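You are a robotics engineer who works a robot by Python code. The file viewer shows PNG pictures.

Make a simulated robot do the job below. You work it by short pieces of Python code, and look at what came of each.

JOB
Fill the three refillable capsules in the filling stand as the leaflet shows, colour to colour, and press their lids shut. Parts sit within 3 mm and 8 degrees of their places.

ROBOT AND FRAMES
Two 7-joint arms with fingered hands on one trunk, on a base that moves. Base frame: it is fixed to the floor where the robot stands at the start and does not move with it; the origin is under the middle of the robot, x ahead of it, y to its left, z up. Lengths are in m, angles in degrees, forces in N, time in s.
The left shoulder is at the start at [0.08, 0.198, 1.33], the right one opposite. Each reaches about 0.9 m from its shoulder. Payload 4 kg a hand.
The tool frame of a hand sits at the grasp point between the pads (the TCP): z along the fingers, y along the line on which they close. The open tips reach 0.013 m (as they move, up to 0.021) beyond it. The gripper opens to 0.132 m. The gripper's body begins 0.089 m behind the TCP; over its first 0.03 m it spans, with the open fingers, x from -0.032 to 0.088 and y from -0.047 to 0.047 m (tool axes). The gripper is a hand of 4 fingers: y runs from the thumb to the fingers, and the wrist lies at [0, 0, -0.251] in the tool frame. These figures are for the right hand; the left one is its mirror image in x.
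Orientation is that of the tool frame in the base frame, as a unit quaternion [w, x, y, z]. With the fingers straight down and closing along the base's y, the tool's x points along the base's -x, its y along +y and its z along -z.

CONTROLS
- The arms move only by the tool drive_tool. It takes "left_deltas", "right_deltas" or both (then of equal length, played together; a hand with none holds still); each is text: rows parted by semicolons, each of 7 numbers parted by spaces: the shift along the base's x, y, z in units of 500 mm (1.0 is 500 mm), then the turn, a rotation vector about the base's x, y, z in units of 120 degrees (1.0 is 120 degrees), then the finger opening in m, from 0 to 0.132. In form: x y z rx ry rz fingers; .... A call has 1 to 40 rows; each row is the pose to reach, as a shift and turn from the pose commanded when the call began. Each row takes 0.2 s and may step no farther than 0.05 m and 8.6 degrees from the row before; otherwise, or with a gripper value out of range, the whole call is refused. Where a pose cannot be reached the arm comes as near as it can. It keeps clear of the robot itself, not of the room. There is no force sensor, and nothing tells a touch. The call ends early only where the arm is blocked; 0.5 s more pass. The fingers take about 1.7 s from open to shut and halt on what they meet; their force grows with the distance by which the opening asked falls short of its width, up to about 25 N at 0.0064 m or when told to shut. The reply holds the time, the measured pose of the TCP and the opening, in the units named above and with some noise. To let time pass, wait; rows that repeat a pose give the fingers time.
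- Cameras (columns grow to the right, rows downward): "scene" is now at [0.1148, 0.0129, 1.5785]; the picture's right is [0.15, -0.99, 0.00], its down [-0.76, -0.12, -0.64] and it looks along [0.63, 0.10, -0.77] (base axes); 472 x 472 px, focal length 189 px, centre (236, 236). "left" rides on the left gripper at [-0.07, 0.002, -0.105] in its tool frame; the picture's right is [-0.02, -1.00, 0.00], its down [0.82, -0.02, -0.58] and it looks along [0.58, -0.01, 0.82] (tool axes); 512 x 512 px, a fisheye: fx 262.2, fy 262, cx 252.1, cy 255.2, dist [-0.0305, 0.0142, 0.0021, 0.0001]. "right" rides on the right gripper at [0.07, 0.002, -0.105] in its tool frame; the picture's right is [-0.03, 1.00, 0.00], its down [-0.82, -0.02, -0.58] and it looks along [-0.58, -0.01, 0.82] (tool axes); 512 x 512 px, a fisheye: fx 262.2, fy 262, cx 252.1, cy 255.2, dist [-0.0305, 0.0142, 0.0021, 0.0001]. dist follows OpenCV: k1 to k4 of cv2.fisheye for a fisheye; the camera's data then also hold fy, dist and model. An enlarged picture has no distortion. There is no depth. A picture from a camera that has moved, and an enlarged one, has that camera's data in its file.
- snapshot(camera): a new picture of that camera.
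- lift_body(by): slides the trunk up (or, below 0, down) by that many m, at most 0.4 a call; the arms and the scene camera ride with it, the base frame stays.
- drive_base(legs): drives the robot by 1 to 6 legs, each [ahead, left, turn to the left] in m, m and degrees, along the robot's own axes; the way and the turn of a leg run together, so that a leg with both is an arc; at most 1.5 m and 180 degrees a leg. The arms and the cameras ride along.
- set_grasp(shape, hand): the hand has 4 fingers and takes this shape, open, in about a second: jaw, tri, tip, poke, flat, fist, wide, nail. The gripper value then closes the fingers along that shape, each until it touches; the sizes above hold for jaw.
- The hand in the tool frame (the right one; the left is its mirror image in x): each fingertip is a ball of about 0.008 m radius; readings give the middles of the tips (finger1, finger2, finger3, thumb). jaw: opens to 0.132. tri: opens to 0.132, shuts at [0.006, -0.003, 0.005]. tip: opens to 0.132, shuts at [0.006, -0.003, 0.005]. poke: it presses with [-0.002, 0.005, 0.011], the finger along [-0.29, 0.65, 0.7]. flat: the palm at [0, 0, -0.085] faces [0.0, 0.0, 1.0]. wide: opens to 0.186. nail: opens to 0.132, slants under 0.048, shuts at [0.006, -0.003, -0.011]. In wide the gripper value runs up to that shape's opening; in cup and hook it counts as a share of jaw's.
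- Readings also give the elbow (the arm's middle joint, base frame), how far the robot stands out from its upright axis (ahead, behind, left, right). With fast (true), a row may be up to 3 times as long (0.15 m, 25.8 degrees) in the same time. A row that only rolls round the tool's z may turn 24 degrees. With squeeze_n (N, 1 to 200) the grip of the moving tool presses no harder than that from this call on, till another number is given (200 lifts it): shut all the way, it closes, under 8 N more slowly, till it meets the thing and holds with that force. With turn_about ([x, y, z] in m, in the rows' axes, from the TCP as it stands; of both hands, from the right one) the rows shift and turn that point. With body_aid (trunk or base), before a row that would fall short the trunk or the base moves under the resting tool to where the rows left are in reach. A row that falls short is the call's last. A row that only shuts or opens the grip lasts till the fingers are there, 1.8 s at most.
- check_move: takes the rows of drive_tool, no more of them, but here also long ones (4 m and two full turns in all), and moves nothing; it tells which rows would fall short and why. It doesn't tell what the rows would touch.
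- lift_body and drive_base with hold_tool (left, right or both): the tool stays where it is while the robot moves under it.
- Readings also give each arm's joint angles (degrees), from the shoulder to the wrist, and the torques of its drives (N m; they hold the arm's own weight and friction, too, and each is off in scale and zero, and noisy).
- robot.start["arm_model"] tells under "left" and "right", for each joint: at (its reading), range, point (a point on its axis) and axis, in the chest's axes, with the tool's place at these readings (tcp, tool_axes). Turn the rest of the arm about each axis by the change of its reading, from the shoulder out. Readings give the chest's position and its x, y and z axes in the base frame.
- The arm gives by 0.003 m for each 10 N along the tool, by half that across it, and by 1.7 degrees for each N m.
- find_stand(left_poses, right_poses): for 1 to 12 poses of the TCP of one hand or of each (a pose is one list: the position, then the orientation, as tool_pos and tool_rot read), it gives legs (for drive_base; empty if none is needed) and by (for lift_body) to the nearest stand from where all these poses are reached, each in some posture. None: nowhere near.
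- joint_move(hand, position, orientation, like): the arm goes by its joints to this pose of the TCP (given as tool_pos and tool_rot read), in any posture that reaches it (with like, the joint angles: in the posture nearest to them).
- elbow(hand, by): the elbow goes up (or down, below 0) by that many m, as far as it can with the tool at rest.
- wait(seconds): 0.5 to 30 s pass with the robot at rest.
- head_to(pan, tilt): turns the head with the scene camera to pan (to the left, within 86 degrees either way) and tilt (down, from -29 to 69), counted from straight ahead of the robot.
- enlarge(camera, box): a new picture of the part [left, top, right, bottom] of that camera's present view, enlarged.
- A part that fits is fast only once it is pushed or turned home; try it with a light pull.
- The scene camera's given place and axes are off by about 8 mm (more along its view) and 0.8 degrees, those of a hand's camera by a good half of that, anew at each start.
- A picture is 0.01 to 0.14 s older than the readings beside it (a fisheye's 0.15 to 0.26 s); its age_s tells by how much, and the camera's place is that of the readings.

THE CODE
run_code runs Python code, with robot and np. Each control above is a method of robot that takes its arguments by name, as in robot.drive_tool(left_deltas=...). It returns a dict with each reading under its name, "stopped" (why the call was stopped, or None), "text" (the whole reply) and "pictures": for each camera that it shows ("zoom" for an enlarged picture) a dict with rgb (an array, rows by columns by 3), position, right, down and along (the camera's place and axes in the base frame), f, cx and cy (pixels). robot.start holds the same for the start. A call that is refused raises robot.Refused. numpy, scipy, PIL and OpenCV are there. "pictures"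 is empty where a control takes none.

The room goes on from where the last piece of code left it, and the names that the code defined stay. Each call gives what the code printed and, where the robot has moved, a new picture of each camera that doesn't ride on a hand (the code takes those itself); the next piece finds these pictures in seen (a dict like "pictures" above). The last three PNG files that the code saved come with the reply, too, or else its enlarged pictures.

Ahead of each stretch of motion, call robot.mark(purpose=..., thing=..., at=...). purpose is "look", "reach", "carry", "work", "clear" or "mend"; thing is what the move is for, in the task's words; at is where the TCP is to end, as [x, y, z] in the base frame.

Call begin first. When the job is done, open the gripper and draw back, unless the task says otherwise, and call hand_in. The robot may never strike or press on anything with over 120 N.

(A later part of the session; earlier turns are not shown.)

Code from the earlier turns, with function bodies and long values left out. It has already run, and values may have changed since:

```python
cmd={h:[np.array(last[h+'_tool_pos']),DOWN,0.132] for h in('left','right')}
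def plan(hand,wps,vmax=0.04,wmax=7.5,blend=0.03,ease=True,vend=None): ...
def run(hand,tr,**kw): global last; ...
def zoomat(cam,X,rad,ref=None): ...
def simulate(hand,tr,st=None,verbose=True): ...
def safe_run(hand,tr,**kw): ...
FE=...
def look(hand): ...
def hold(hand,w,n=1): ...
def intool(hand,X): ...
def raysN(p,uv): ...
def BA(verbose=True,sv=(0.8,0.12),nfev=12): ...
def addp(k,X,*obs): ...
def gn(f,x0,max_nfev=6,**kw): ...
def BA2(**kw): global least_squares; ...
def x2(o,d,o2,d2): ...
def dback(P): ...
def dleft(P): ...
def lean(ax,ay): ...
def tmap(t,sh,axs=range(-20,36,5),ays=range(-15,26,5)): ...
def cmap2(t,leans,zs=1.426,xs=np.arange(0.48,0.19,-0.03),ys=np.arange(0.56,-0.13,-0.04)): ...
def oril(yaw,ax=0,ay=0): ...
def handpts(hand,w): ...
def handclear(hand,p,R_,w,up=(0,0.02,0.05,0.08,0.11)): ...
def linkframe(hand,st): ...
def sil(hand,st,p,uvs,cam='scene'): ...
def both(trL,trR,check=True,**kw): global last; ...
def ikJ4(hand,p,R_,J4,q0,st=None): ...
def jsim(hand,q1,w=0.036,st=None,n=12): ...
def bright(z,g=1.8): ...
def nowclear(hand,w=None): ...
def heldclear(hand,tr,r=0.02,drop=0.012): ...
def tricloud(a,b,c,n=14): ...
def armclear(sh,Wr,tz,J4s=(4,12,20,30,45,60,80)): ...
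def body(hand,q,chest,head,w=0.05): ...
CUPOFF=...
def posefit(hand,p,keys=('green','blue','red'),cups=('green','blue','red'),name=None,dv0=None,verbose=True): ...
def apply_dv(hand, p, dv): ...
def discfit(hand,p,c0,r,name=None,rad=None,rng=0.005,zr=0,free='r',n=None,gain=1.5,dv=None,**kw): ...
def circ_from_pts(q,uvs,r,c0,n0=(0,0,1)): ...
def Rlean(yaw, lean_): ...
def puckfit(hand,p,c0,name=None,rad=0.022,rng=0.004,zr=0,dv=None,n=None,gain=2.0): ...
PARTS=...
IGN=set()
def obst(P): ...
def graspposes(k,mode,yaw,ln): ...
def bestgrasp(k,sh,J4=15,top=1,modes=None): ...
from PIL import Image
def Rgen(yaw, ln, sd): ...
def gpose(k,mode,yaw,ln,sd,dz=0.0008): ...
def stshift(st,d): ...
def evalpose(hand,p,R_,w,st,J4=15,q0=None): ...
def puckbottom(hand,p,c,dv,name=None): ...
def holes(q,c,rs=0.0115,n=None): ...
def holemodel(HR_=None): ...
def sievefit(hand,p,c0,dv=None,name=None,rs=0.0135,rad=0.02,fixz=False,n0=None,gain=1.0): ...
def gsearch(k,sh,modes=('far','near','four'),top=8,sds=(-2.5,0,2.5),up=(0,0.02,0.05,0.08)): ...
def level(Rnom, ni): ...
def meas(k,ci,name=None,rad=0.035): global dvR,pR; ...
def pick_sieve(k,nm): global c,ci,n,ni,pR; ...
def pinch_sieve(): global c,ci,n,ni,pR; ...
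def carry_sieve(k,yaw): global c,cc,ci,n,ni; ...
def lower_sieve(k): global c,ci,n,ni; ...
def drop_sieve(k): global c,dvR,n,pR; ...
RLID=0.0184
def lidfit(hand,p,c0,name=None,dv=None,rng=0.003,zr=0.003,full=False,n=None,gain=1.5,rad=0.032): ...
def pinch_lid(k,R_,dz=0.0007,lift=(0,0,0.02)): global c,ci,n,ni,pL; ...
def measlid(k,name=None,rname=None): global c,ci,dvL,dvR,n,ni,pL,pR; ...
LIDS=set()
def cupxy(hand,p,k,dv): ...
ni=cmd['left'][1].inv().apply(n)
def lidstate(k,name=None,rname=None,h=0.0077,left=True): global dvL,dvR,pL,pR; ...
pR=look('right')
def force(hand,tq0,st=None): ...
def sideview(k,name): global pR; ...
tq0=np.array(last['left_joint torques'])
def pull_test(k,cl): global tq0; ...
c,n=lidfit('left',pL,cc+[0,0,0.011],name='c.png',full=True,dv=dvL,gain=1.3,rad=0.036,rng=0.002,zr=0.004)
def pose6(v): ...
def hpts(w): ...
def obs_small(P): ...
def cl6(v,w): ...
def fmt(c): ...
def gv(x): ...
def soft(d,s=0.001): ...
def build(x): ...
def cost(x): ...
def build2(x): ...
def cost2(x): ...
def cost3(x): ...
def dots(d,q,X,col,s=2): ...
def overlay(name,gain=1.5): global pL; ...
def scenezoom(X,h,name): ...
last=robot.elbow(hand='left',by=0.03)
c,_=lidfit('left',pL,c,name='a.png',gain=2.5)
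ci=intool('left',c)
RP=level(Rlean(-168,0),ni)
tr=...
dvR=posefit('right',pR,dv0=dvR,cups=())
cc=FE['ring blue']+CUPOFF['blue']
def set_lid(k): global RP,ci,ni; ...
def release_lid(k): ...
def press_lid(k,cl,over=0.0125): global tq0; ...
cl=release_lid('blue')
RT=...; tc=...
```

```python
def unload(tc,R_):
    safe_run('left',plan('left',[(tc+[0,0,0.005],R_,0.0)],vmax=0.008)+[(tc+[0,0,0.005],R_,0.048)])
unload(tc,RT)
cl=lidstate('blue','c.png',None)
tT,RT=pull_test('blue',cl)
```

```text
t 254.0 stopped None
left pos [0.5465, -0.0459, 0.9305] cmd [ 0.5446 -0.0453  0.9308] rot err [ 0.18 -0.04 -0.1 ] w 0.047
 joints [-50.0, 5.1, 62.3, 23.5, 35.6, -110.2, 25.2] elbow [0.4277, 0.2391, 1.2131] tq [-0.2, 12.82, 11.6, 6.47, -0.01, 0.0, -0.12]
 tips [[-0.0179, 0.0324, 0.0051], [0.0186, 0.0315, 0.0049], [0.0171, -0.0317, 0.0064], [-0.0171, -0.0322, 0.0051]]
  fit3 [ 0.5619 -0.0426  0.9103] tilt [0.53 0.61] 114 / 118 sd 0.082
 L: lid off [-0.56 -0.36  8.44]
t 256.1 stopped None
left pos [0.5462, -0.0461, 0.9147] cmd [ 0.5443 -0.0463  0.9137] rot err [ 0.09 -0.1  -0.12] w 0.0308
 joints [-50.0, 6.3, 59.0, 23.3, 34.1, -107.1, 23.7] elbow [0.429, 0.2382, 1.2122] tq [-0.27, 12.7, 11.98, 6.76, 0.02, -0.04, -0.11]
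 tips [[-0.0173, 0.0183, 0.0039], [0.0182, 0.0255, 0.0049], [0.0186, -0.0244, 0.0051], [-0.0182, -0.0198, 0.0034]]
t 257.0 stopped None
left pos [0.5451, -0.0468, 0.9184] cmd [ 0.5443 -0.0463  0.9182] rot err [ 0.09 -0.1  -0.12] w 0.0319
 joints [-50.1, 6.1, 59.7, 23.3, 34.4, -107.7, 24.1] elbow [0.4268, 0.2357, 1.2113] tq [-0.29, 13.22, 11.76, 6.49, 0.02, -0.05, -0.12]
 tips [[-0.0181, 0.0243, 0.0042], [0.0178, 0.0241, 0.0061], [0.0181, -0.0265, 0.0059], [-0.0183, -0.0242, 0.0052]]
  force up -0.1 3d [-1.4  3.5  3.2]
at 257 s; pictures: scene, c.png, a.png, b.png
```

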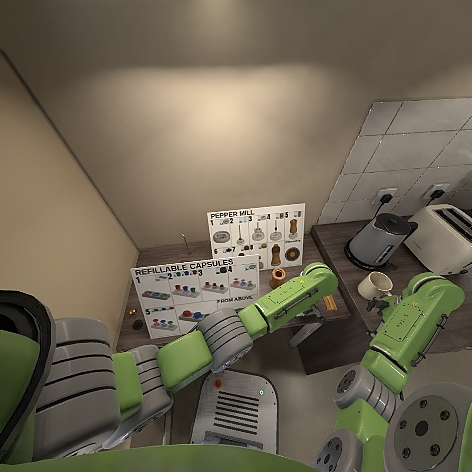

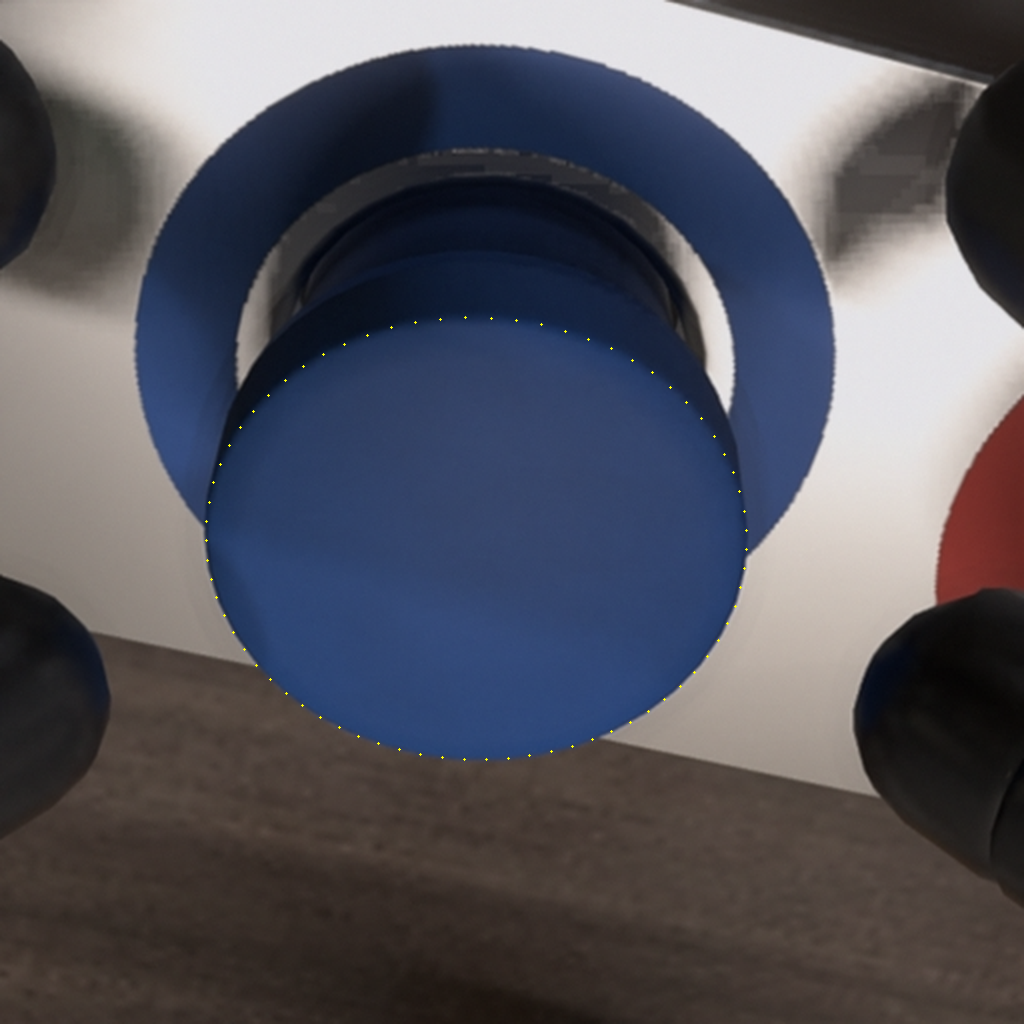

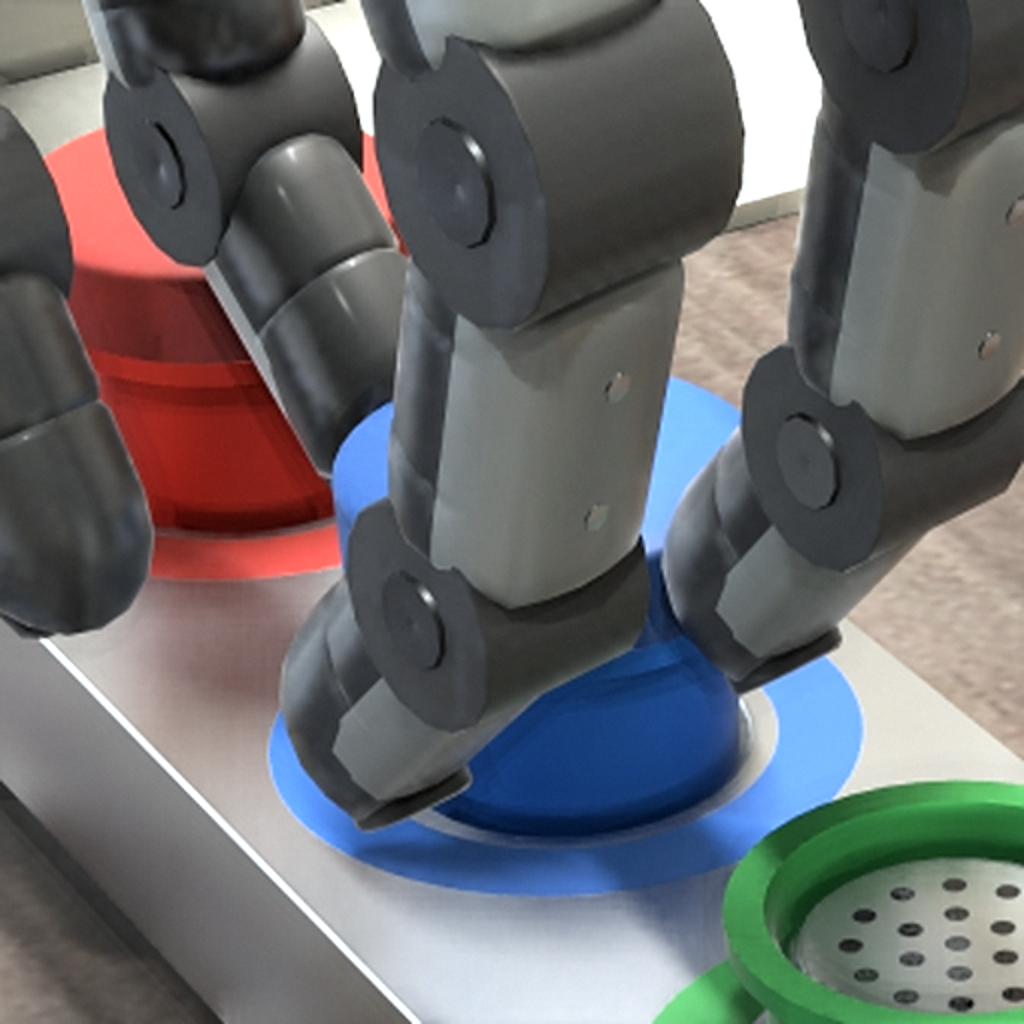

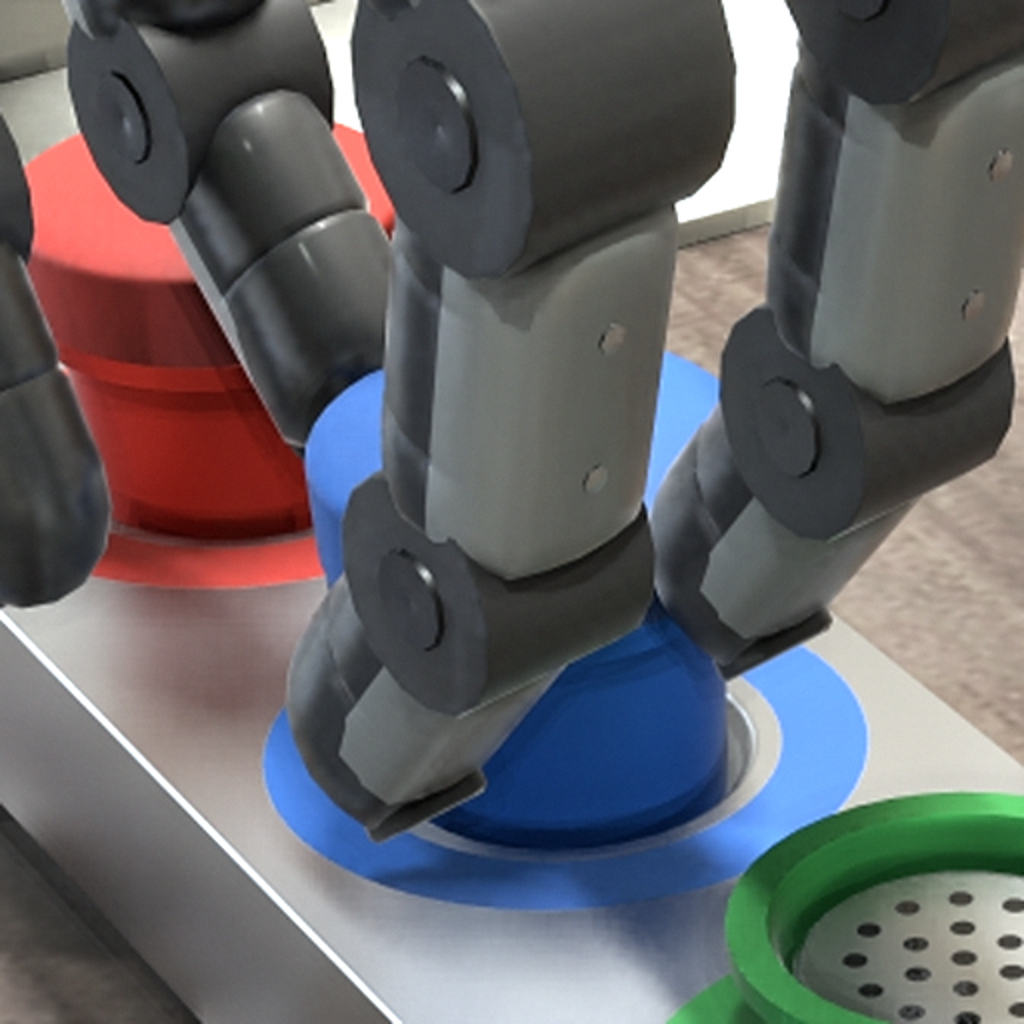

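```python
pL=look('left');Image.fromarray(np.clip(zoomat('left',cc+[0,0,0.008],0.036,pL)['rgb']*1.6,0,255).astype(np.uint8)).resize((1024,1024),Image.BICUBIC).save('b.png')
cmd['left']=[tT+[0,0,0.0045],RT,0.032]
robot.mark(purpose='clear',thing='blue capsule',at=tT.round(3).tolist())
t=tT+[0.0005,0.0003,-0.0004]
run('left',[(tT+[0,0,0.002],RT,0.032),(t,RT,0.032),(t,RT,0.054),(t,RT,0.054),(t,RT,0.054)])
cl=lidstate('blue',None,'a.png')
IGN.clear();IGN.add('lid green');PARTS['lid green']=(0.7163,0.5663,0.0187,0.8715)
for mode,yaw,ln,sd in [('far',-40,10,0),('far',-30,10,1),('near',-220,-10,0),('near',-210,-10,-1),('near',-200,-10,-1.5),('near',-210,-14,0),('near',-210,-7,-1),('far',-180,0,-1.5),('near',-180,-5,-1.5)]:
    t,R_=gpose('lid green',mode,yaw,ln,sd,0)
    for J4 in(12,30):
        q,e,cl_=evalpose('left',t,R_,0.046,last,J4,q0=np.array([40,0,80,15,40,-110,yaw+95]));print(mode,yaw,ln,sd,t.round(3),(t-0.251*R_.apply([0,0,1])).round(3),q.round(0),e.round(1),cl_)
```

```text
t 258.5 stopped None
left pos [0.5458, -0.0457, 0.9139] cmd [ 0.5448 -0.046   0.9133] rot err [ 0.09 -0.1  -0.12] w 0.0543
 joints [-50.0, 6.1, 59.2, 23.3, 34.1, -107.0, 23.7] elbow [0.4252, 0.241, 1.2095] tq [-0.32, 12.45, 11.78, 6.58, 0.02, -0.04, -0.13]
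 tips [[-0.0178, 0.0351, 0.0054], [0.0187, 0.0352, 0.0048], [0.0182, -0.0351, 0.0047], [-0.0178, -0.0354, 0.0048]]
  fit3 [ 0.5615 -0.0421  0.9099] tilt [0.45 0.56] 112 / 117 sd 0.078
 L: lid off [-0.92  0.09  8.05]
far -40 10 0 [0.729 0.555 0.88 ] [0.696 0.583 1.127] [ 45. -27.  92.  12.  35. -88.  46.] 0.0 [(0.015, 'mbase', 'finger'), (0.018, 'leaf', 'wrist'), (0.018, 'lwall', 'wrist'), (0.048, 'gold', 'finger')]
far -40 10 0 [0.729 0.555 0.88 ] [0.696 0.583 1.127] [ 45. -26.  80.  30.  39. -96.  50.] 0.0 [(0.015, 'mbase', 'finger'), (0.018, 'leaf', 'wrist'), (0.018, 'lwall', 'wrist'), (0.048, 'gold', 'finger')]
far -30 10 1 [0.731 0.558 0.88 ] [0.695 0.584 1.127] [ 45. -27.  92.  12.  35. -87.  56.] 0.0 [(0.018, 'leaf', 'wrist'), (0.018, 'lwall', 'wrist'), (0.02, 'mbase', 'finger'), (0.054, 'gold', 'tip')]
far -30 10 1 [0.731 0.558 0.88 ] [0.695 0.584 1.127] [ 45. -26.  80.  30.  38. -95.  60.] 0.0 [(0.018, 'leaf', 'wrist'), (0.018, 'lwall', 'wrist'), (0.02, 'mbase', 'finger'), (0.054, 'gold', 'tip')]
near -220 -10 0 [0.729 0.555 0.88 ] [0.696 0.583 1.127] [  45.  -27.   92.   12.   35.  -88. -134.] 0.0 [(0.015, 'mbase', 'finger'), (0.017, 'lwall', 'wrist'), (0.018, 'leaf', 'wrist'), (0.048, 'gold', 'finger')]
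near -220 -10 0 [0.729 0.555 0.88 ] [0.696 0.583 1.127] [  45.  -26.   80.   30.   39.  -96. -130.] 0.0 [(0.015, 'mbase', 'finger'), (0.017, 'lwall', 'wrist'), (0.018, 'leaf', 'wrist'), (0.048, 'gold', 'finger')]
near -210 -10 -1 [0.731 0.558 0.88 ] [0.695 0.584 1.127] [  45.  -27.   92.   12.   35.  -87. -124.] 0.0 [(0.017, 'lwall', 'wrist'), (0.018, 'leaf', 'wrist'), (0.02, 'mbase', 'finger'), (0.054, 'gold', 'tip')]
near -210 -10 -1 [0.731 0.558 0.88 ] [0.695 0.584 1.127] [  45.  -26.   80.   30.   38.  -95. -120.] 0.0 [(0.017, 'lwall', 'wrist'), (0.018, 'leaf', 'wrist'), (0.02, 'mbase', 'finger'), (0.054, 'gold', 'tip')]
near -200 -10 -1.5 [0.732 0.561 0.88 ] [0.693 0.582 1.127] [  45.  -28.   93.   12.   34.  -85. -115.] 0.0 [(0.016, 'leaf', 'wrist'), (0.019, 'lwall', 'finger'), (0.024, 'mbase', 'tip'), (0.049, 'gold', 'finger')]
near -200 -10 -1.5 [0.732 0.561 0.88 ] [0.693 0.582 1.127] [  45.  -27.   81.   30.   37.  -94. -110.] 0.0 [(0.016, 'leaf', 'wrist'), (0.019, 'lwall', 'finger'), (0.024, 'mbase', 'tip'), (0.049, 'gold', 'finger')]
near -210 -14 0 [0.73  0.558 0.881] [0.678 0.589 1.124] [  47.  -31.   94.   15.   37.  -84. -129.] 0.0 [(0.013, 'lwall', 'wrist'), (0.021, 'mbase', 'tip'), (0.023, 'leaf', 'wrist'), (0.054, 'gold', 'tip')]
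near -210 -14 0 [0.73  0.558 0.881] [0.678 0.589 1.124] [  47.  -31.   84.   30.   39.  -91. -125.] 0.0 [(0.013, 'lwall', 'wrist'), (0.021, 'mbase', 'tip'), (0.023, 'leaf', 'wrist'), (0.054, 'gold', 'tip')]
near -210 -7 -1 [0.731 0.558 0.879] [0.707 0.577 1.128] [  43.  -25.   91.   12.   33.  -90. -121.] 0.0 [(0.011, 'leaf', 'fore'), (0.018, 'mbase', 'finger'), (0.023, 'lwall', 'finger'), (0.054, 'gold', 'tip')]
near -210 -7 -1 [0.731 0.558 0.879] [0.707 0.577 1.128] [  43.  -24.   79.   30.   36.  -98. -117.] 0.0 [(0.01, 'leaf', 'fore'), (0.018, 'mbase', 'finger'), (0.023, 'lwall', 'finger'), (0.054, 'gold', 'tip')]
far -180 0 -1.5 [0.698 0.566 0.876] [0.698 0.573 1.127] [ 43. -28.  93.  12.  29. -94. -88.] 0.0 [(0.003, 'gold', 'tip'), (0.007, 'leaf', 'wrist'), (0.019, 'lwall', 'finger'), (0.055, 'black', 'tip')]
far -180 0 -1.5 [0.698 0.566 0.876] [0.698 0.573 1.127] [  43.  -27.   81.   30.   33. -102.  -84.] 0.0 [(0.003, 'gold', 'tip'), (0.007, 'leaf', 'wrist'), (0.019, 'lwall', 'finger'), (0.055, 'black', 'tip')]
near -180 -5 -1.5 [0.734 0.566 0.878] [0.712 0.573 1.128] [ 43. -24.  90.  12.  30. -89. -90.] 0.0 [(0.006, 'leaf', 'fore'), (0.018, 'lwall', 'finger'), (0.036, 'gold', 'finger'), (0.036, 'mbase', 'tip')]
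near -180 -5 -1.5 [0.734 0.566 0.878] [0.712 0.573 1.128] [ 43. -23.  78.  30.  33. -97. -86.] 0.0 [(0.005, 'leaf', 'fore'), (0.018, 'lwall', 'finger'), (0.036, 'gold', 'finger'), (0.036, 'mbase', 'tip')]
at 259 s; pictures: scene, b.png, a.png
```

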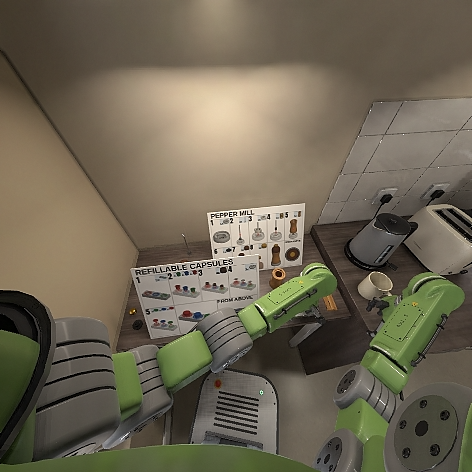

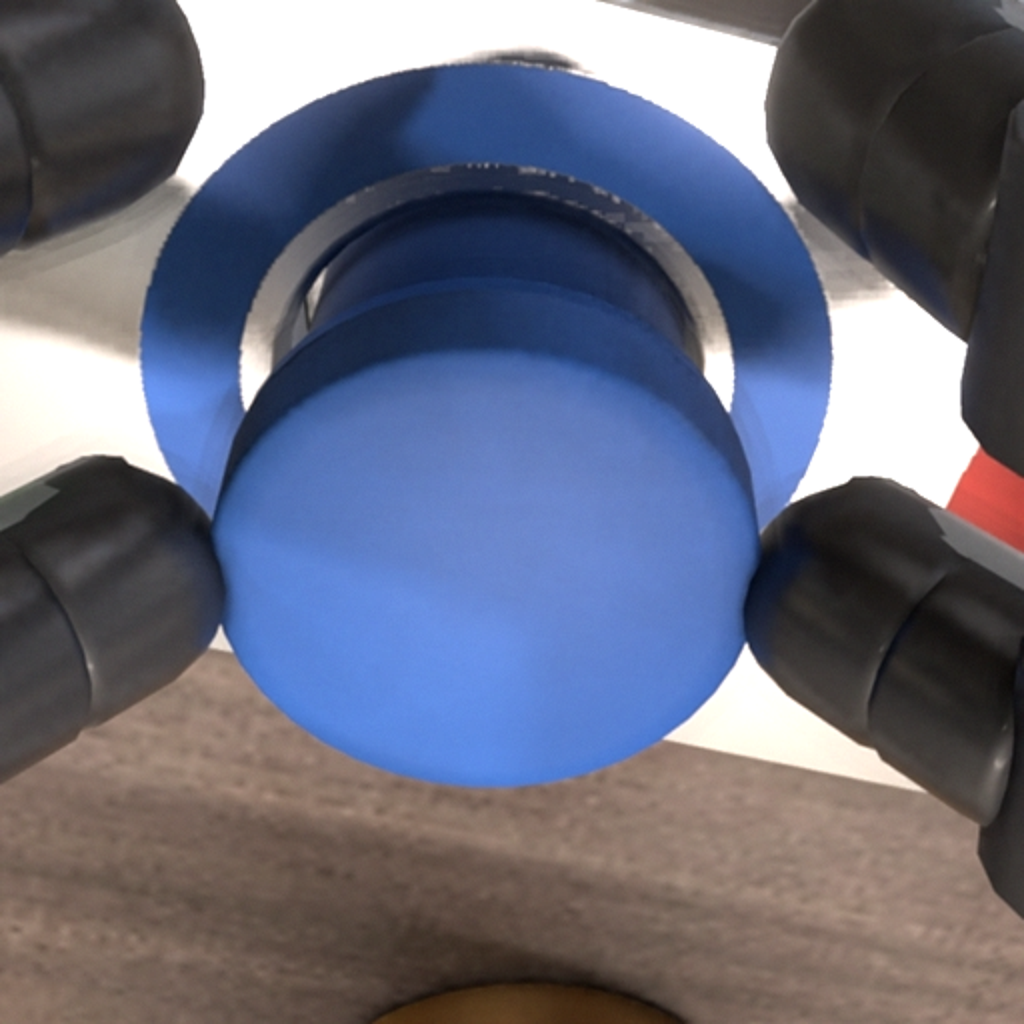

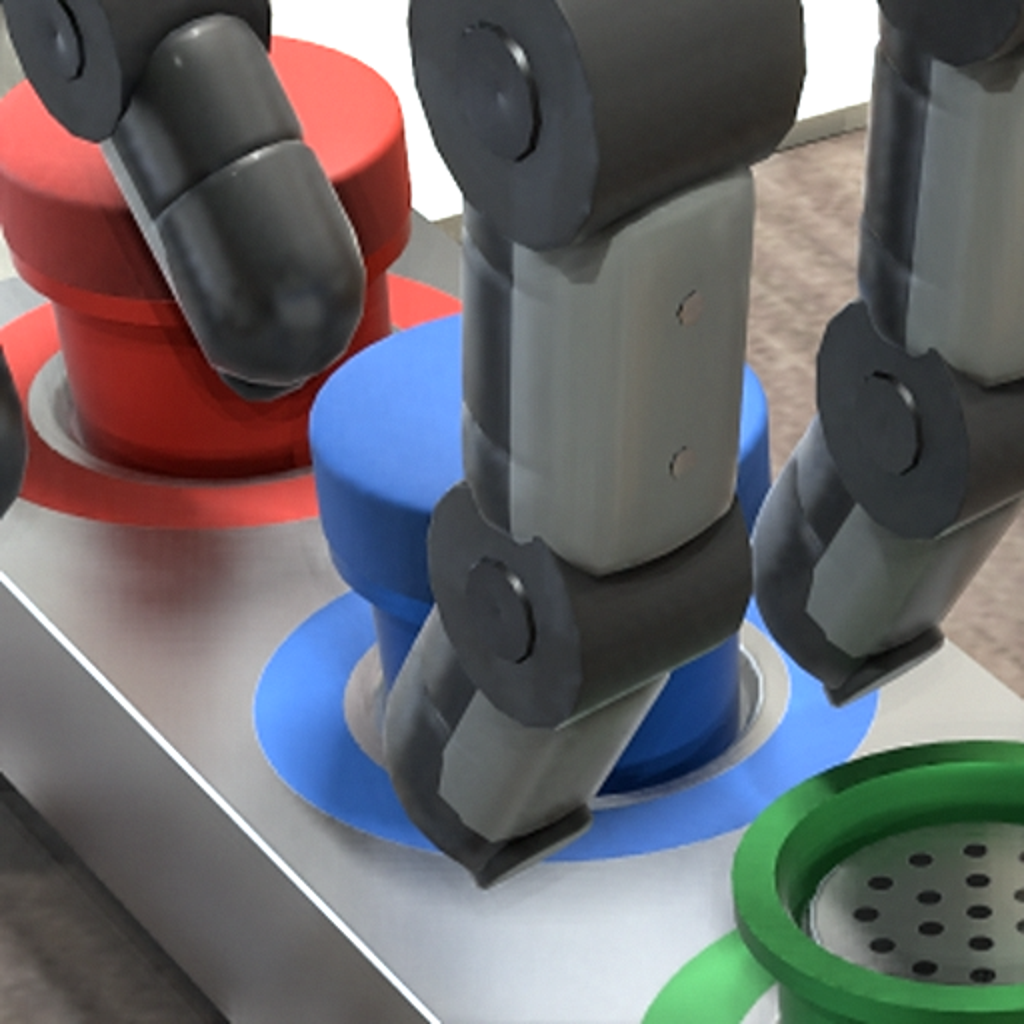

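```python
tG,RG=gpose('lid green','near',-208,-10,-0.7,0);print(tG)
p0=cmd['left'][0].copy()
wpA=[(p0+[0,0,0.025],RT,0.054),(p0+[0.004,0,0.07],RT,0.047),((0.62,-0.04,1.075),RT,0.047),((0.775,0.02,1.125),Rgen(-175,0,0),0.047),((0.80,0.33,1.11),Rgen(-192,-2,0),0.047),((0.81,0.50,1.06),Rgen(-205,-5,0),0.047),((0.785,0.55,0.985),Rgen(-208,-8,-0.7),0.047)]
trA=plan('left',wpA,blend=0.06);print(len(trA))
q=simulate('left',trA,verbose=False);print(q.round(0))
keep=list(cmd['left']);cmd['left']=list(trA[-1])
trB=plan('left',[(tG+[0.012,-0.001,0.05],RG,0.047),(tG+[0,0,0.018],RG,0.047),(tG,RG,0.047)],vmax=0.02);cmd['left']=keep
st=dict(last);st['left_joint angles']=simulate('left',trA[:-8],verbose=False)
simulate('left',trA[-8:]+trB,st)
```

```text
[0.7312 0.5585 0.8795]
26
worst (0.02, 'cups', 'tip', 0)
[  40.   -6.   54.   62.   56. -134.  -89.]
worst (0.02, 'cups', 'tip', 0)
0 [0.8025 0.3728 1.0972] [  13.   -8.   84.   41.   64. -152.  -38.] 0.0 0.0 [(0.068, 'leaf', 'cam'), (0.096, 'pep', 'finger')]
1 [0.8047 0.4099 1.0865] [  19.   -8.   80.   45.   64. -151.  -46.] 0.0 0.0 [(0.059, 'leaf', 'cam'), (0.11, 'shaft', 'tip')]
2 [0.8069 0.4469 1.0756] [  24.   -7.   76.   48.   64. -150.  -54.] 0.0 0.0 [(0.05, 'leaf', 'cam'), (0.105, 'gusset', 'finger')]
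3 [0.8075 0.4819 1.0622] [  28.   -6.   71.   51.   63. -148.  -63.] 0.0 0.0 [(0.039, 'leaf', 'cam'), (0.098, 'lwall', 'finger')]
4 [0.8031 0.5103 1.0407] [  33.   -5.   65.   55.   61. -144.  -72.] 0.0 0.0 [(0.035, 'leaf', 'cam'), (0.069, 'lwall', 'finger')]
5 [0.7938 0.5324 1.0114] [  36.   -6.   59.   59.   58. -139.  -81.] 0.0 0.0 [(0.046, 'leaf', 'palm'), (0.047, 'lwall', 'finger')]
6 [0.7876 0.5448 0.9928] [  39.   -6.   56.   61.   57. -135.  -86.] 0.0 0.0 [(0.034, 'lwall', 'finger'), (0.039, 'leaf', 'fore')]
7 [0.785 0.55  0.985] [  40.   -6.   54.   62.   56. -134.  -89.] 0.0 0.0 [(0.029, 'lwall', 'finger'), (0.036, 'leaf', 'fore')]
8 [0.78   0.5509 0.9784] [  40.   -7.   54.   63.   56. -132.  -90.] 0.0 0.0 [(0.028, 'lwall', 'finger'), (0.033, 'leaf', 'fore')]
9 [0.7701 0.5527 0.9652] [  41.   -9.   52.   65.   55. -130.  -92.] 0.0 0.0 [(0.027, 'lwall', 'finger'), (0.029, 'leaf', 'fore')]
10 [0.7602 0.5544 0.952 ] [  42.  -11.   51.   67.   53. -128.  -95.] 0.0 0.0 [(0.024, 'lwall', 'wrist'), (0.026, 'leaf', 'fore')]
11 [0.7503 0.5562 0.9388] [  43.  -12.   49.   69.   52. -125.  -98.] 0.0 0.0 [(0.022, 'lwall', 'wrist'), (0.024, 'leaf', 'fore')]
12 [0.7421 0.5574 0.9247] [  44.  -13.   48.   70.   51. -123. -100.] 0.0 0.0 [(0.02, 'lwall', 'wrist'), (0.023, 'leaf', 'fore')]
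13 [0.7357 0.5581 0.9094] [  44.  -14.   46.   71.   49. -120. -103.] 0.0 0.0 [(0.02, 'leaf', 'fore'), (0.02, 'lwall', 'wrist')]
14 [0.7315 0.5585 0.8936] [  45.  -14.   43.   71.   48. -117. -105.] 0.0 0.0 [(0.017, 'leaf', 'wrist'), (0.019, 'lwall', 'wrist')]
15 [0.7312 0.5585 0.8837] [  45.  -13.   42.   70.   47. -115. -106.] 0.0 0.0 [(0.016, 'leaf', 'wrist'), (0.019, 'lwall', 'wrist')]
16 [0.7312 0.5585 0.8795] [  45.  -13.   41.   70.   46. -114. -107.] 0.0 0.0 [(0.015, 'leaf', 'fore'), (0.019, 'lwall', 'wrist')]
worst (0.015, 'leaf', 'fore', 16)
at 259 s; pictures: none, as the robot has not moved
```

```python
robot.mark(purpose='reach',thing='green lid',at=tG.round(3).tolist())
safe_run('left',trA);nowclear('left')
pL=look('left');LG=np.array([0.7163,0.5663,0.8715]);g,q=discfit('left',pL,LG,RLID,rng=0.006);print((g[0]-LG)*1000)
Image.fromarray(np.clip(pL['rgb']*1.3,0,255).astype(np.uint8)).resize((1024,1024),Image.BICUBIC).save('l.png')
scenezoom([0.68,0.54,1.1],60,'s.png')
```

```text
t 264.9 stopped None
left pos [0.7855, 0.5472, 0.9849] cmd [0.785 0.55  0.985] rot err [ 0.3  -0.17 -0.21] w 0.0469
 joints [39.0, -8.2, 59.0, 59.5, 55.8, -133.4, -88.4] elbow [0.4778, 0.4549, 1.1637] tq [-0.54, 9.36, 11.37, 6.93, 0.12, -0.01, -0.07]
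 tips [[-0.0178, 0.0313, 0.0052], [0.0181, 0.0301, 0.0055], [0.0185, -0.0324, 0.0051], [-0.0183, -0.0307, 0.0047]]
 clear now [(0.032, 'lwall', 'finger'), (0.035, 'leaf', 'fore'), (0.084, 'mbase', 'tip')] trunk [-0.823, 0.017]
 disc [0.7163 0.5666 0.8715] r 0.01856 119 sd 0.082
[-0.014   0.2785  0.    ]
at 265 s; pictures: scene, l.png, s.png
```

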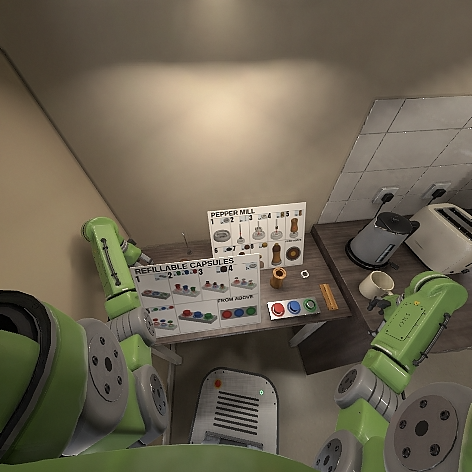

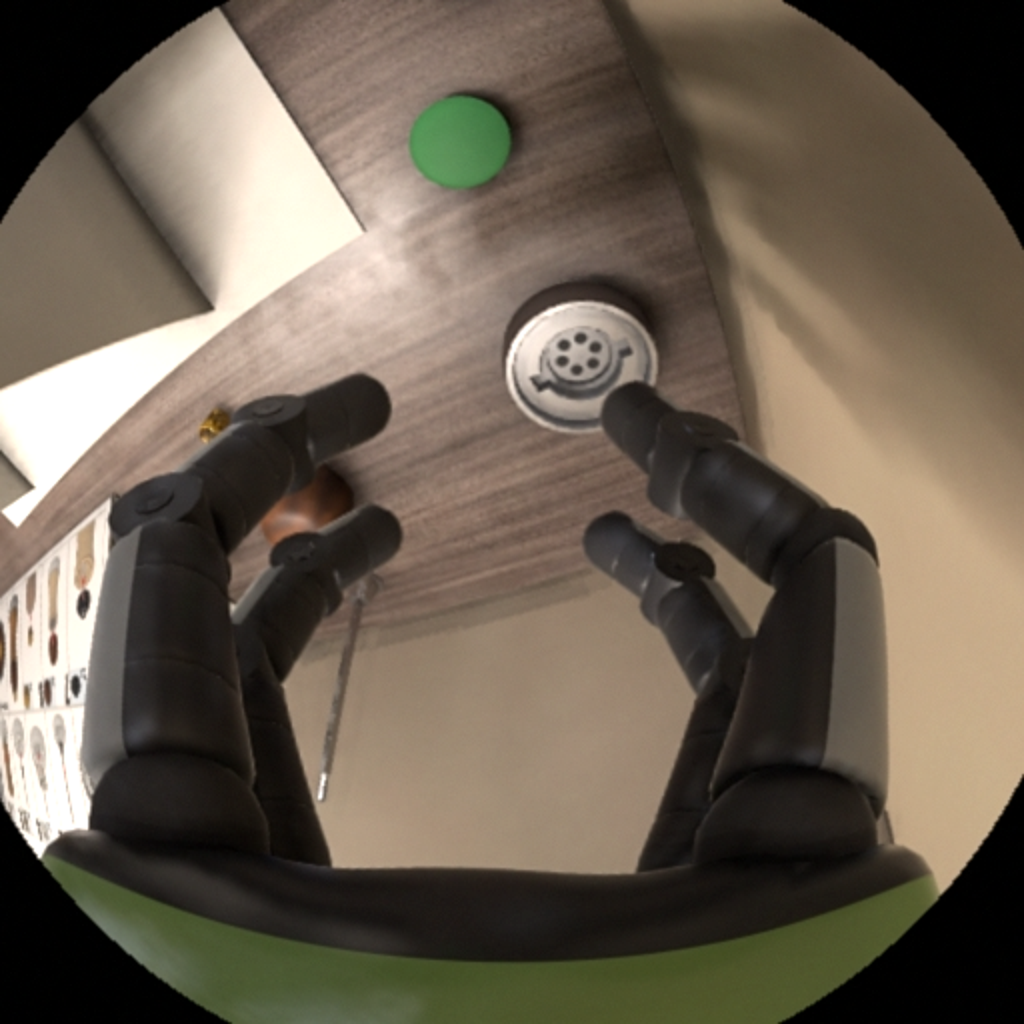

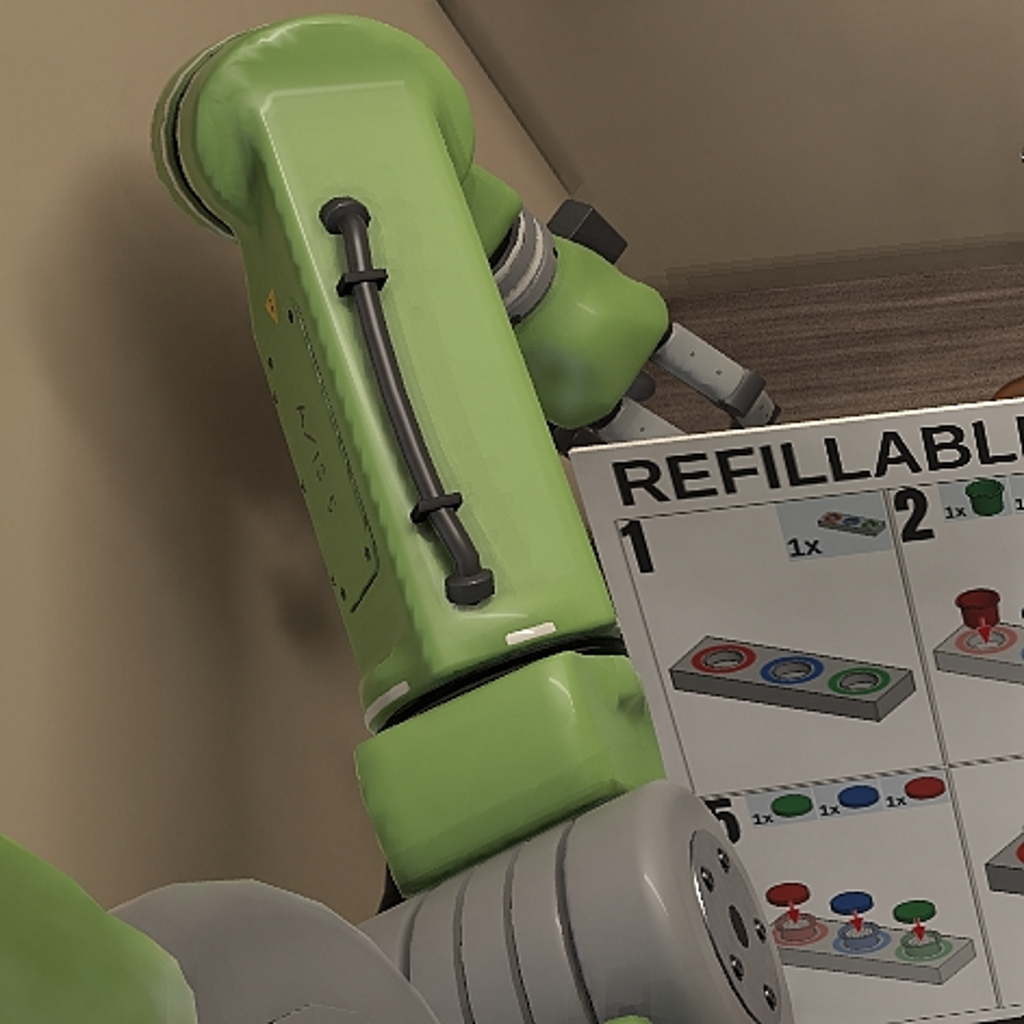

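```python
last=robot.elbow(hand='left',by=0.06);print(last['left_joint angles'],last['left_elbow'])
pL=look('left');g,q=discfit('left',pL,LG,RLID,rng=0.004)
GL=np.array([-0.018,0,0.005]);tG=g[0]-RG.apply(GL)
tr=plan('left',[(tG+[0.014,-0.001,0.055],RG,0.047),(tG+[0,0,0.018],RG,0.047)],vmax=0.02)
print(simulate('left',tr+[(tG,RG,0.047)],verbose=False).round(0))
safe_run('left',tr);nowclear('left')
pL=look('left');c,_=lidfit('left',pL,g[0],name='a.png');print(intool('left',c))
Image.fromarray(np.clip(pL['rgb']*1.3,0,255).astype(np.uint8)).resize((1024,1024),Image.BICUBIC).save('l.png')
scenezoom([0.68,0.54,1.1],60,'s.png')
```

```text
[39.0, -14.5, 74.1, 40.5, 45.6, -117.1, -99.6] [0.4695, 0.4528, 1.2194]
 disc [0.7163 0.5674 0.8715] r 0.01850 118 sd 0.073
worst (0.017, 'leaf', 'wrist', 8)
[  45.  -21.   63.   47.   39. -100. -115.]
t 268.7 stopped None
left pos [0.7317, 0.5589, 0.8983] cmd [0.7312 0.5596 0.8975] rot err [0.41 0.26 0.08] w 0.0469
 joints [44.4, -23.3, 65.5, 48.2, 40.3, -102.9, -113.0] elbow [0.4203, 0.4436, 1.1801] tq [-0.22, 7.49, 10.89, 6.76, 0.06, 0.18, -0.13]
 tips [[-0.0178, 0.0313, 0.0052], [0.0181, 0.0301, 0.0055], [0.0185, -0.0324, 0.0051], [-0.0183, -0.0307, 0.0047]]
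 clear now [(0.017, 'leaf', 'wrist'), (0.02, 'lwall', 'wrist'), (0.023, 'mbase', 'tip')] trunk [-0.842, -0.003]
 lid [0.7153 0.5676 0.8709] r 0.01840 115 sd 0.118
[-0.0216  0.0011  0.0245]
at 269 s; pictures: scene, a.png, l.png, s.png
```

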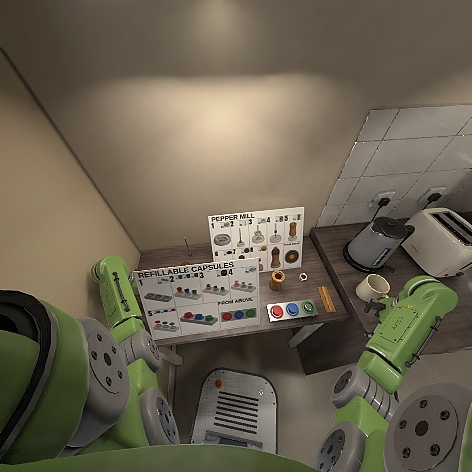

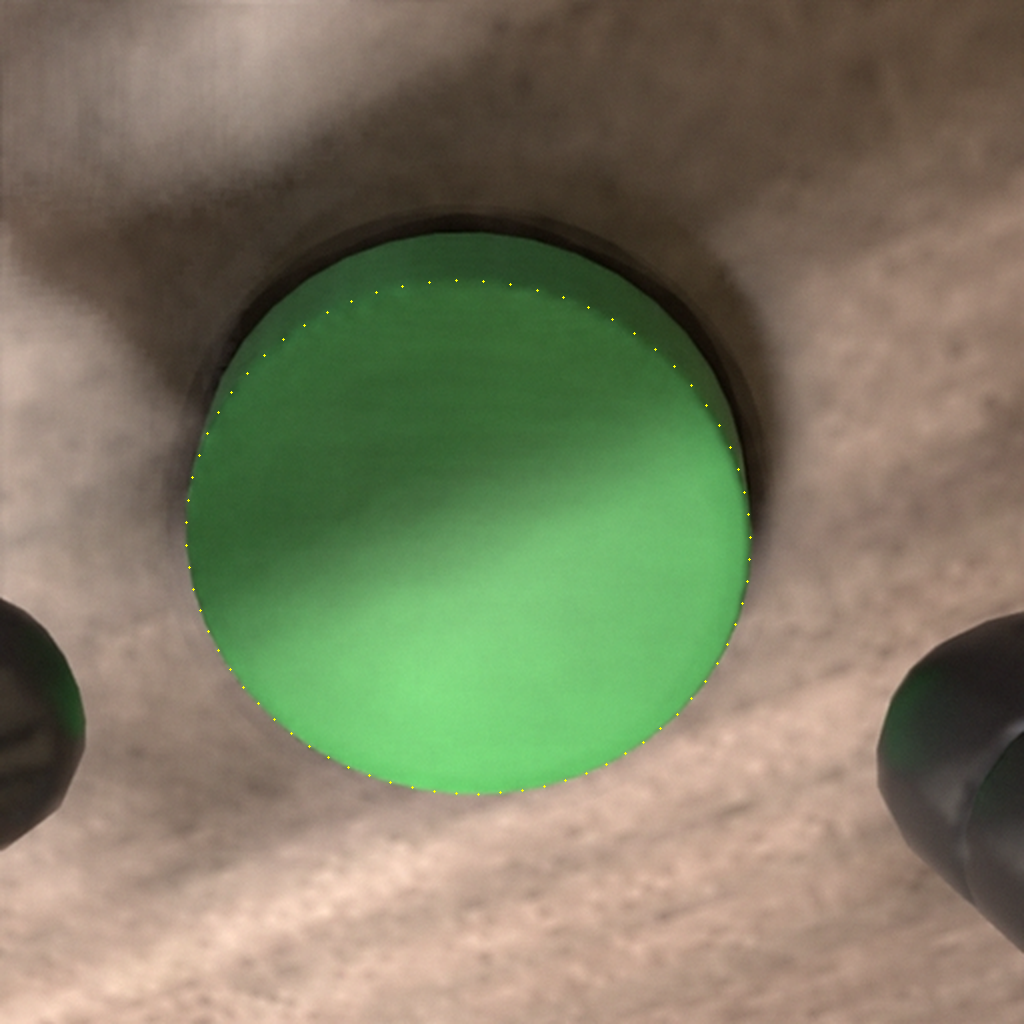

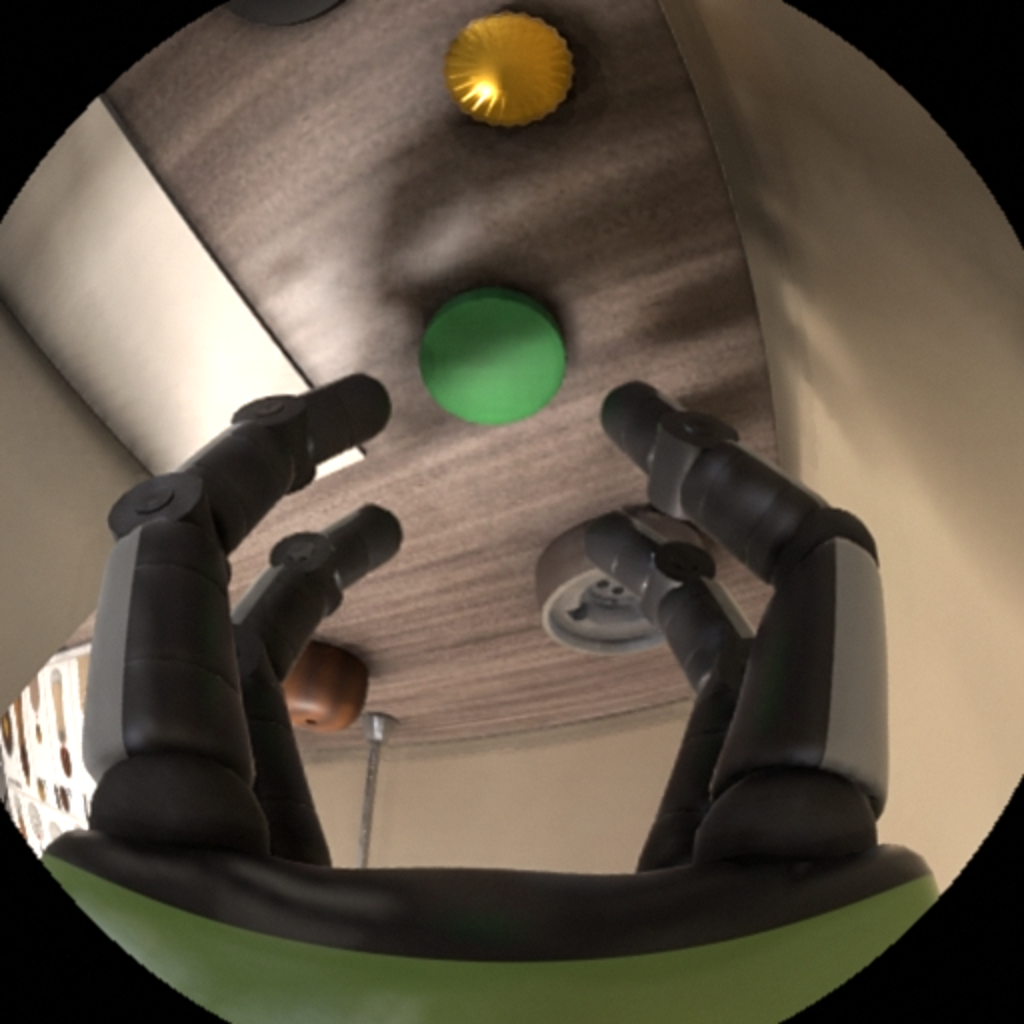

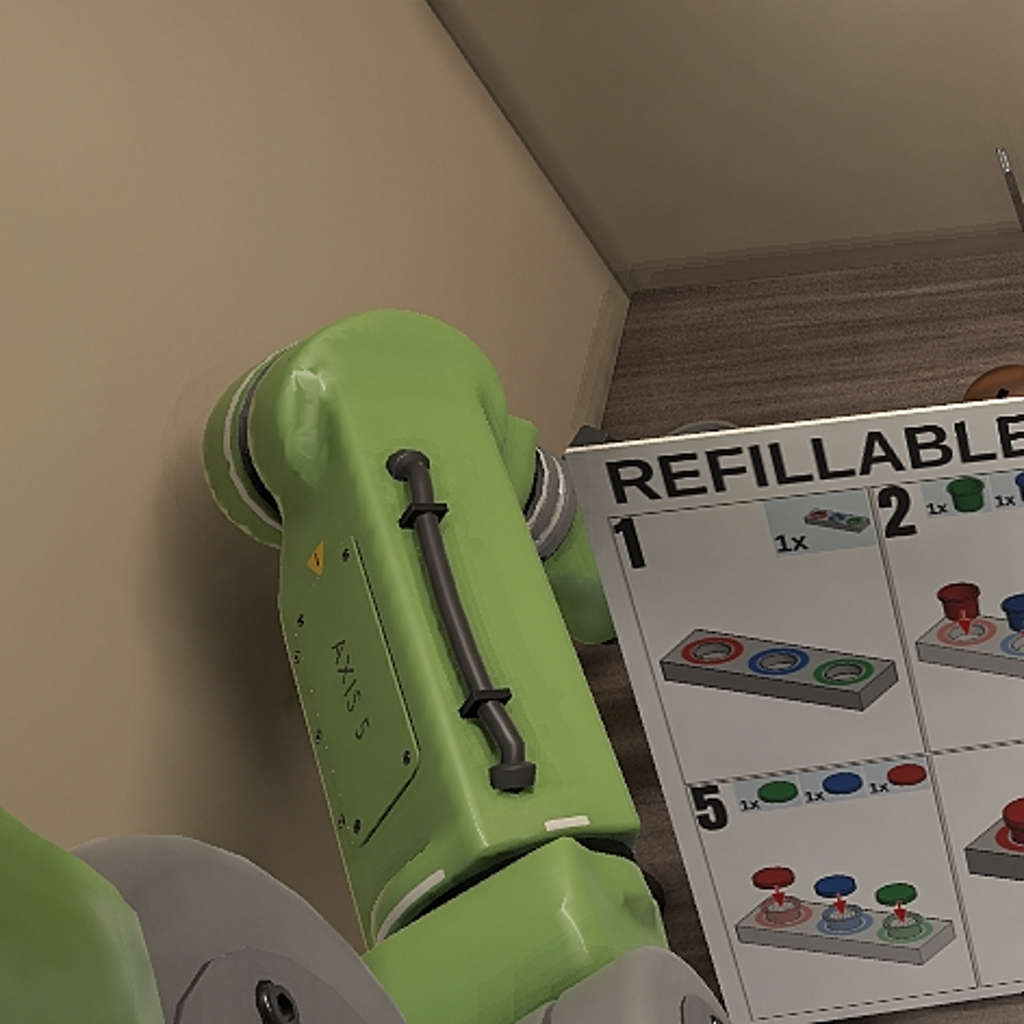

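```python
GL=np.array([-0.018,0,0.0053]);t=c-RG.apply(GL)
safe_run('left',plan('left',[(t+[0,0,0.008],RG,0.047),(t,RG,0.047)],vmax=0.008));nowclear('left')
pL=look('left');c,_=lidfit('left',pL,c,name='c.png');ci=intool('left',c);print(ci,(ci-GL)*1000)
def pinch_lid2(k,R_,dz,lift):
    global pL,c,n,ci,ni
    t=cmd['left'][0]+cmd['left'][1].apply([0.5*(ci[0]+0.018),0.5*ci[1],0])-[0,0,dz]
    run('left',[(t,cmd['left'][1],cmd['left'][2]),(t,cmd['left'][1],0.029)],squeeze_n=6)
    pL=look('left');c,n=lidfit('left',pL,c,name='a.png',full=True);ci=intool('left',c);print(ci)
    if np.degrees(np.arccos(n[2]))>5: print('tilted');return False
    robot.mark(purpose='carry',thing='%s lid to the %s cup'%(k,k),at=(FE['ring '+k]+[0.017,0,0.031]).round(3).tolist())
    p0=cmd['left'][0].copy()
    safe_run('left',plan('left',[(p0+np.array(lift),R_,0.029)],vmax=0.008));nowclear('left')
    pL=look('left');c,n=lidfit('left',pL,cmd['left'][0]+cmd['left'][1].apply(ci),name='b.png',full=True);ci=intool('left',c);ni=cmd['left'][1].inv().apply(n);print(ci)
if np.abs(ci-GL)[:2].max()<0.002 and abs(ci[2]-GL[2])<0.002: pinch_lid2('green',RG,max(0,ci[2]-0.005),(0.001,0,0.02))
```

```text
t 269.8 stopped None
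left pos [0.7313, 0.5589, 0.8787] cmd [0.7302 0.5598 0.8792] rot err [-0.14 -0.07  0.05] w 0.0471
 joints [44.8, -21.8, 62.5, 47.2, 39.5, -99.5, -115.3] elbow [0.4262, 0.4443, 1.1725] tq [-0.32, 7.12, 9.84, 5.91, 0.08, 0.05, -0.11]
 tips [[-0.0178, 0.0313, 0.0052], [0.0181, 0.0301, 0.0055], [0.0185, -0.0324, 0.0051], [-0.0183, -0.0307, 0.0047]]
 clear now [(0.017, 'leaf', 'wrist'), (0.018, 'lwall', 'wrist'), (0.021, 'mbase', 'finger')] trunk [-0.842, -0.003]
 lid [0.714  0.5659 0.8703] r 0.01840 116 sd 0.121
[-0.0179  0.0006  0.0049] [ 0.1484  0.6459 -0.395 ]
t 270.7 stopped None
left pos [0.7312, 0.559, 0.8789] cmd [0.729  0.5584 0.8782] rot err [-0.07  0.01 -0.01] w 0.0337
 joints [44.8, -21.8, 62.5, 47.2, 39.4, -99.6, -115.3] elbow [0.4262, 0.4443, 1.1725] tq [-0.36, 5.98, 10.06, 6.13, 0.12, -0.06, -0.06]
 tips [[-0.0171, 0.0257, 0.0056], [0.0181, 0.0228, 0.0054], [0.0179, -0.0256, 0.0053], [-0.0173, -0.0246, 0.005]]
  fit3 [0.7141 0.5659 0.8703] tilt [-0.37 -0.61] 108 / 113 sd 0.103
[-0.0177  0.0005  0.005 ]
t 272.0 stopped None
left pos [0.7299, 0.5588, 0.8951] cmd [0.73   0.5588 0.8984] rot err [-0.14 -0.07  0.05] w 0.0324
 joints [44.7, -23.5, 65.5, 48.3, 40.9, -102.8, -113.3] elbow [0.419, 0.4445, 1.1786] tq [-0.29, 6.85, 11.18, 7.13, 0.21, 0.02, -0.07]
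 tips [[-0.0177, 0.0246, 0.0054], [0.0176, 0.0173, 0.0035], [0.0184, -0.0196, 0.0045], [-0.0173, -0.0246, 0.005]]
 clear now [(0.018, 'leaf', 'wrist'), (0.018, 'lwall', 'wrist'), (0.027, 'mbase', 'tip')] trunk [-0.842, -0.003]
  fit3 [0.7152 0.5667 0.8888] tilt [-0.69 -0.64] 93 / 100 sd 0.084
[-0.0177  0.0001  0.005 ]
at 272 s; pictures: scene, c.png, a.png, b.png
```

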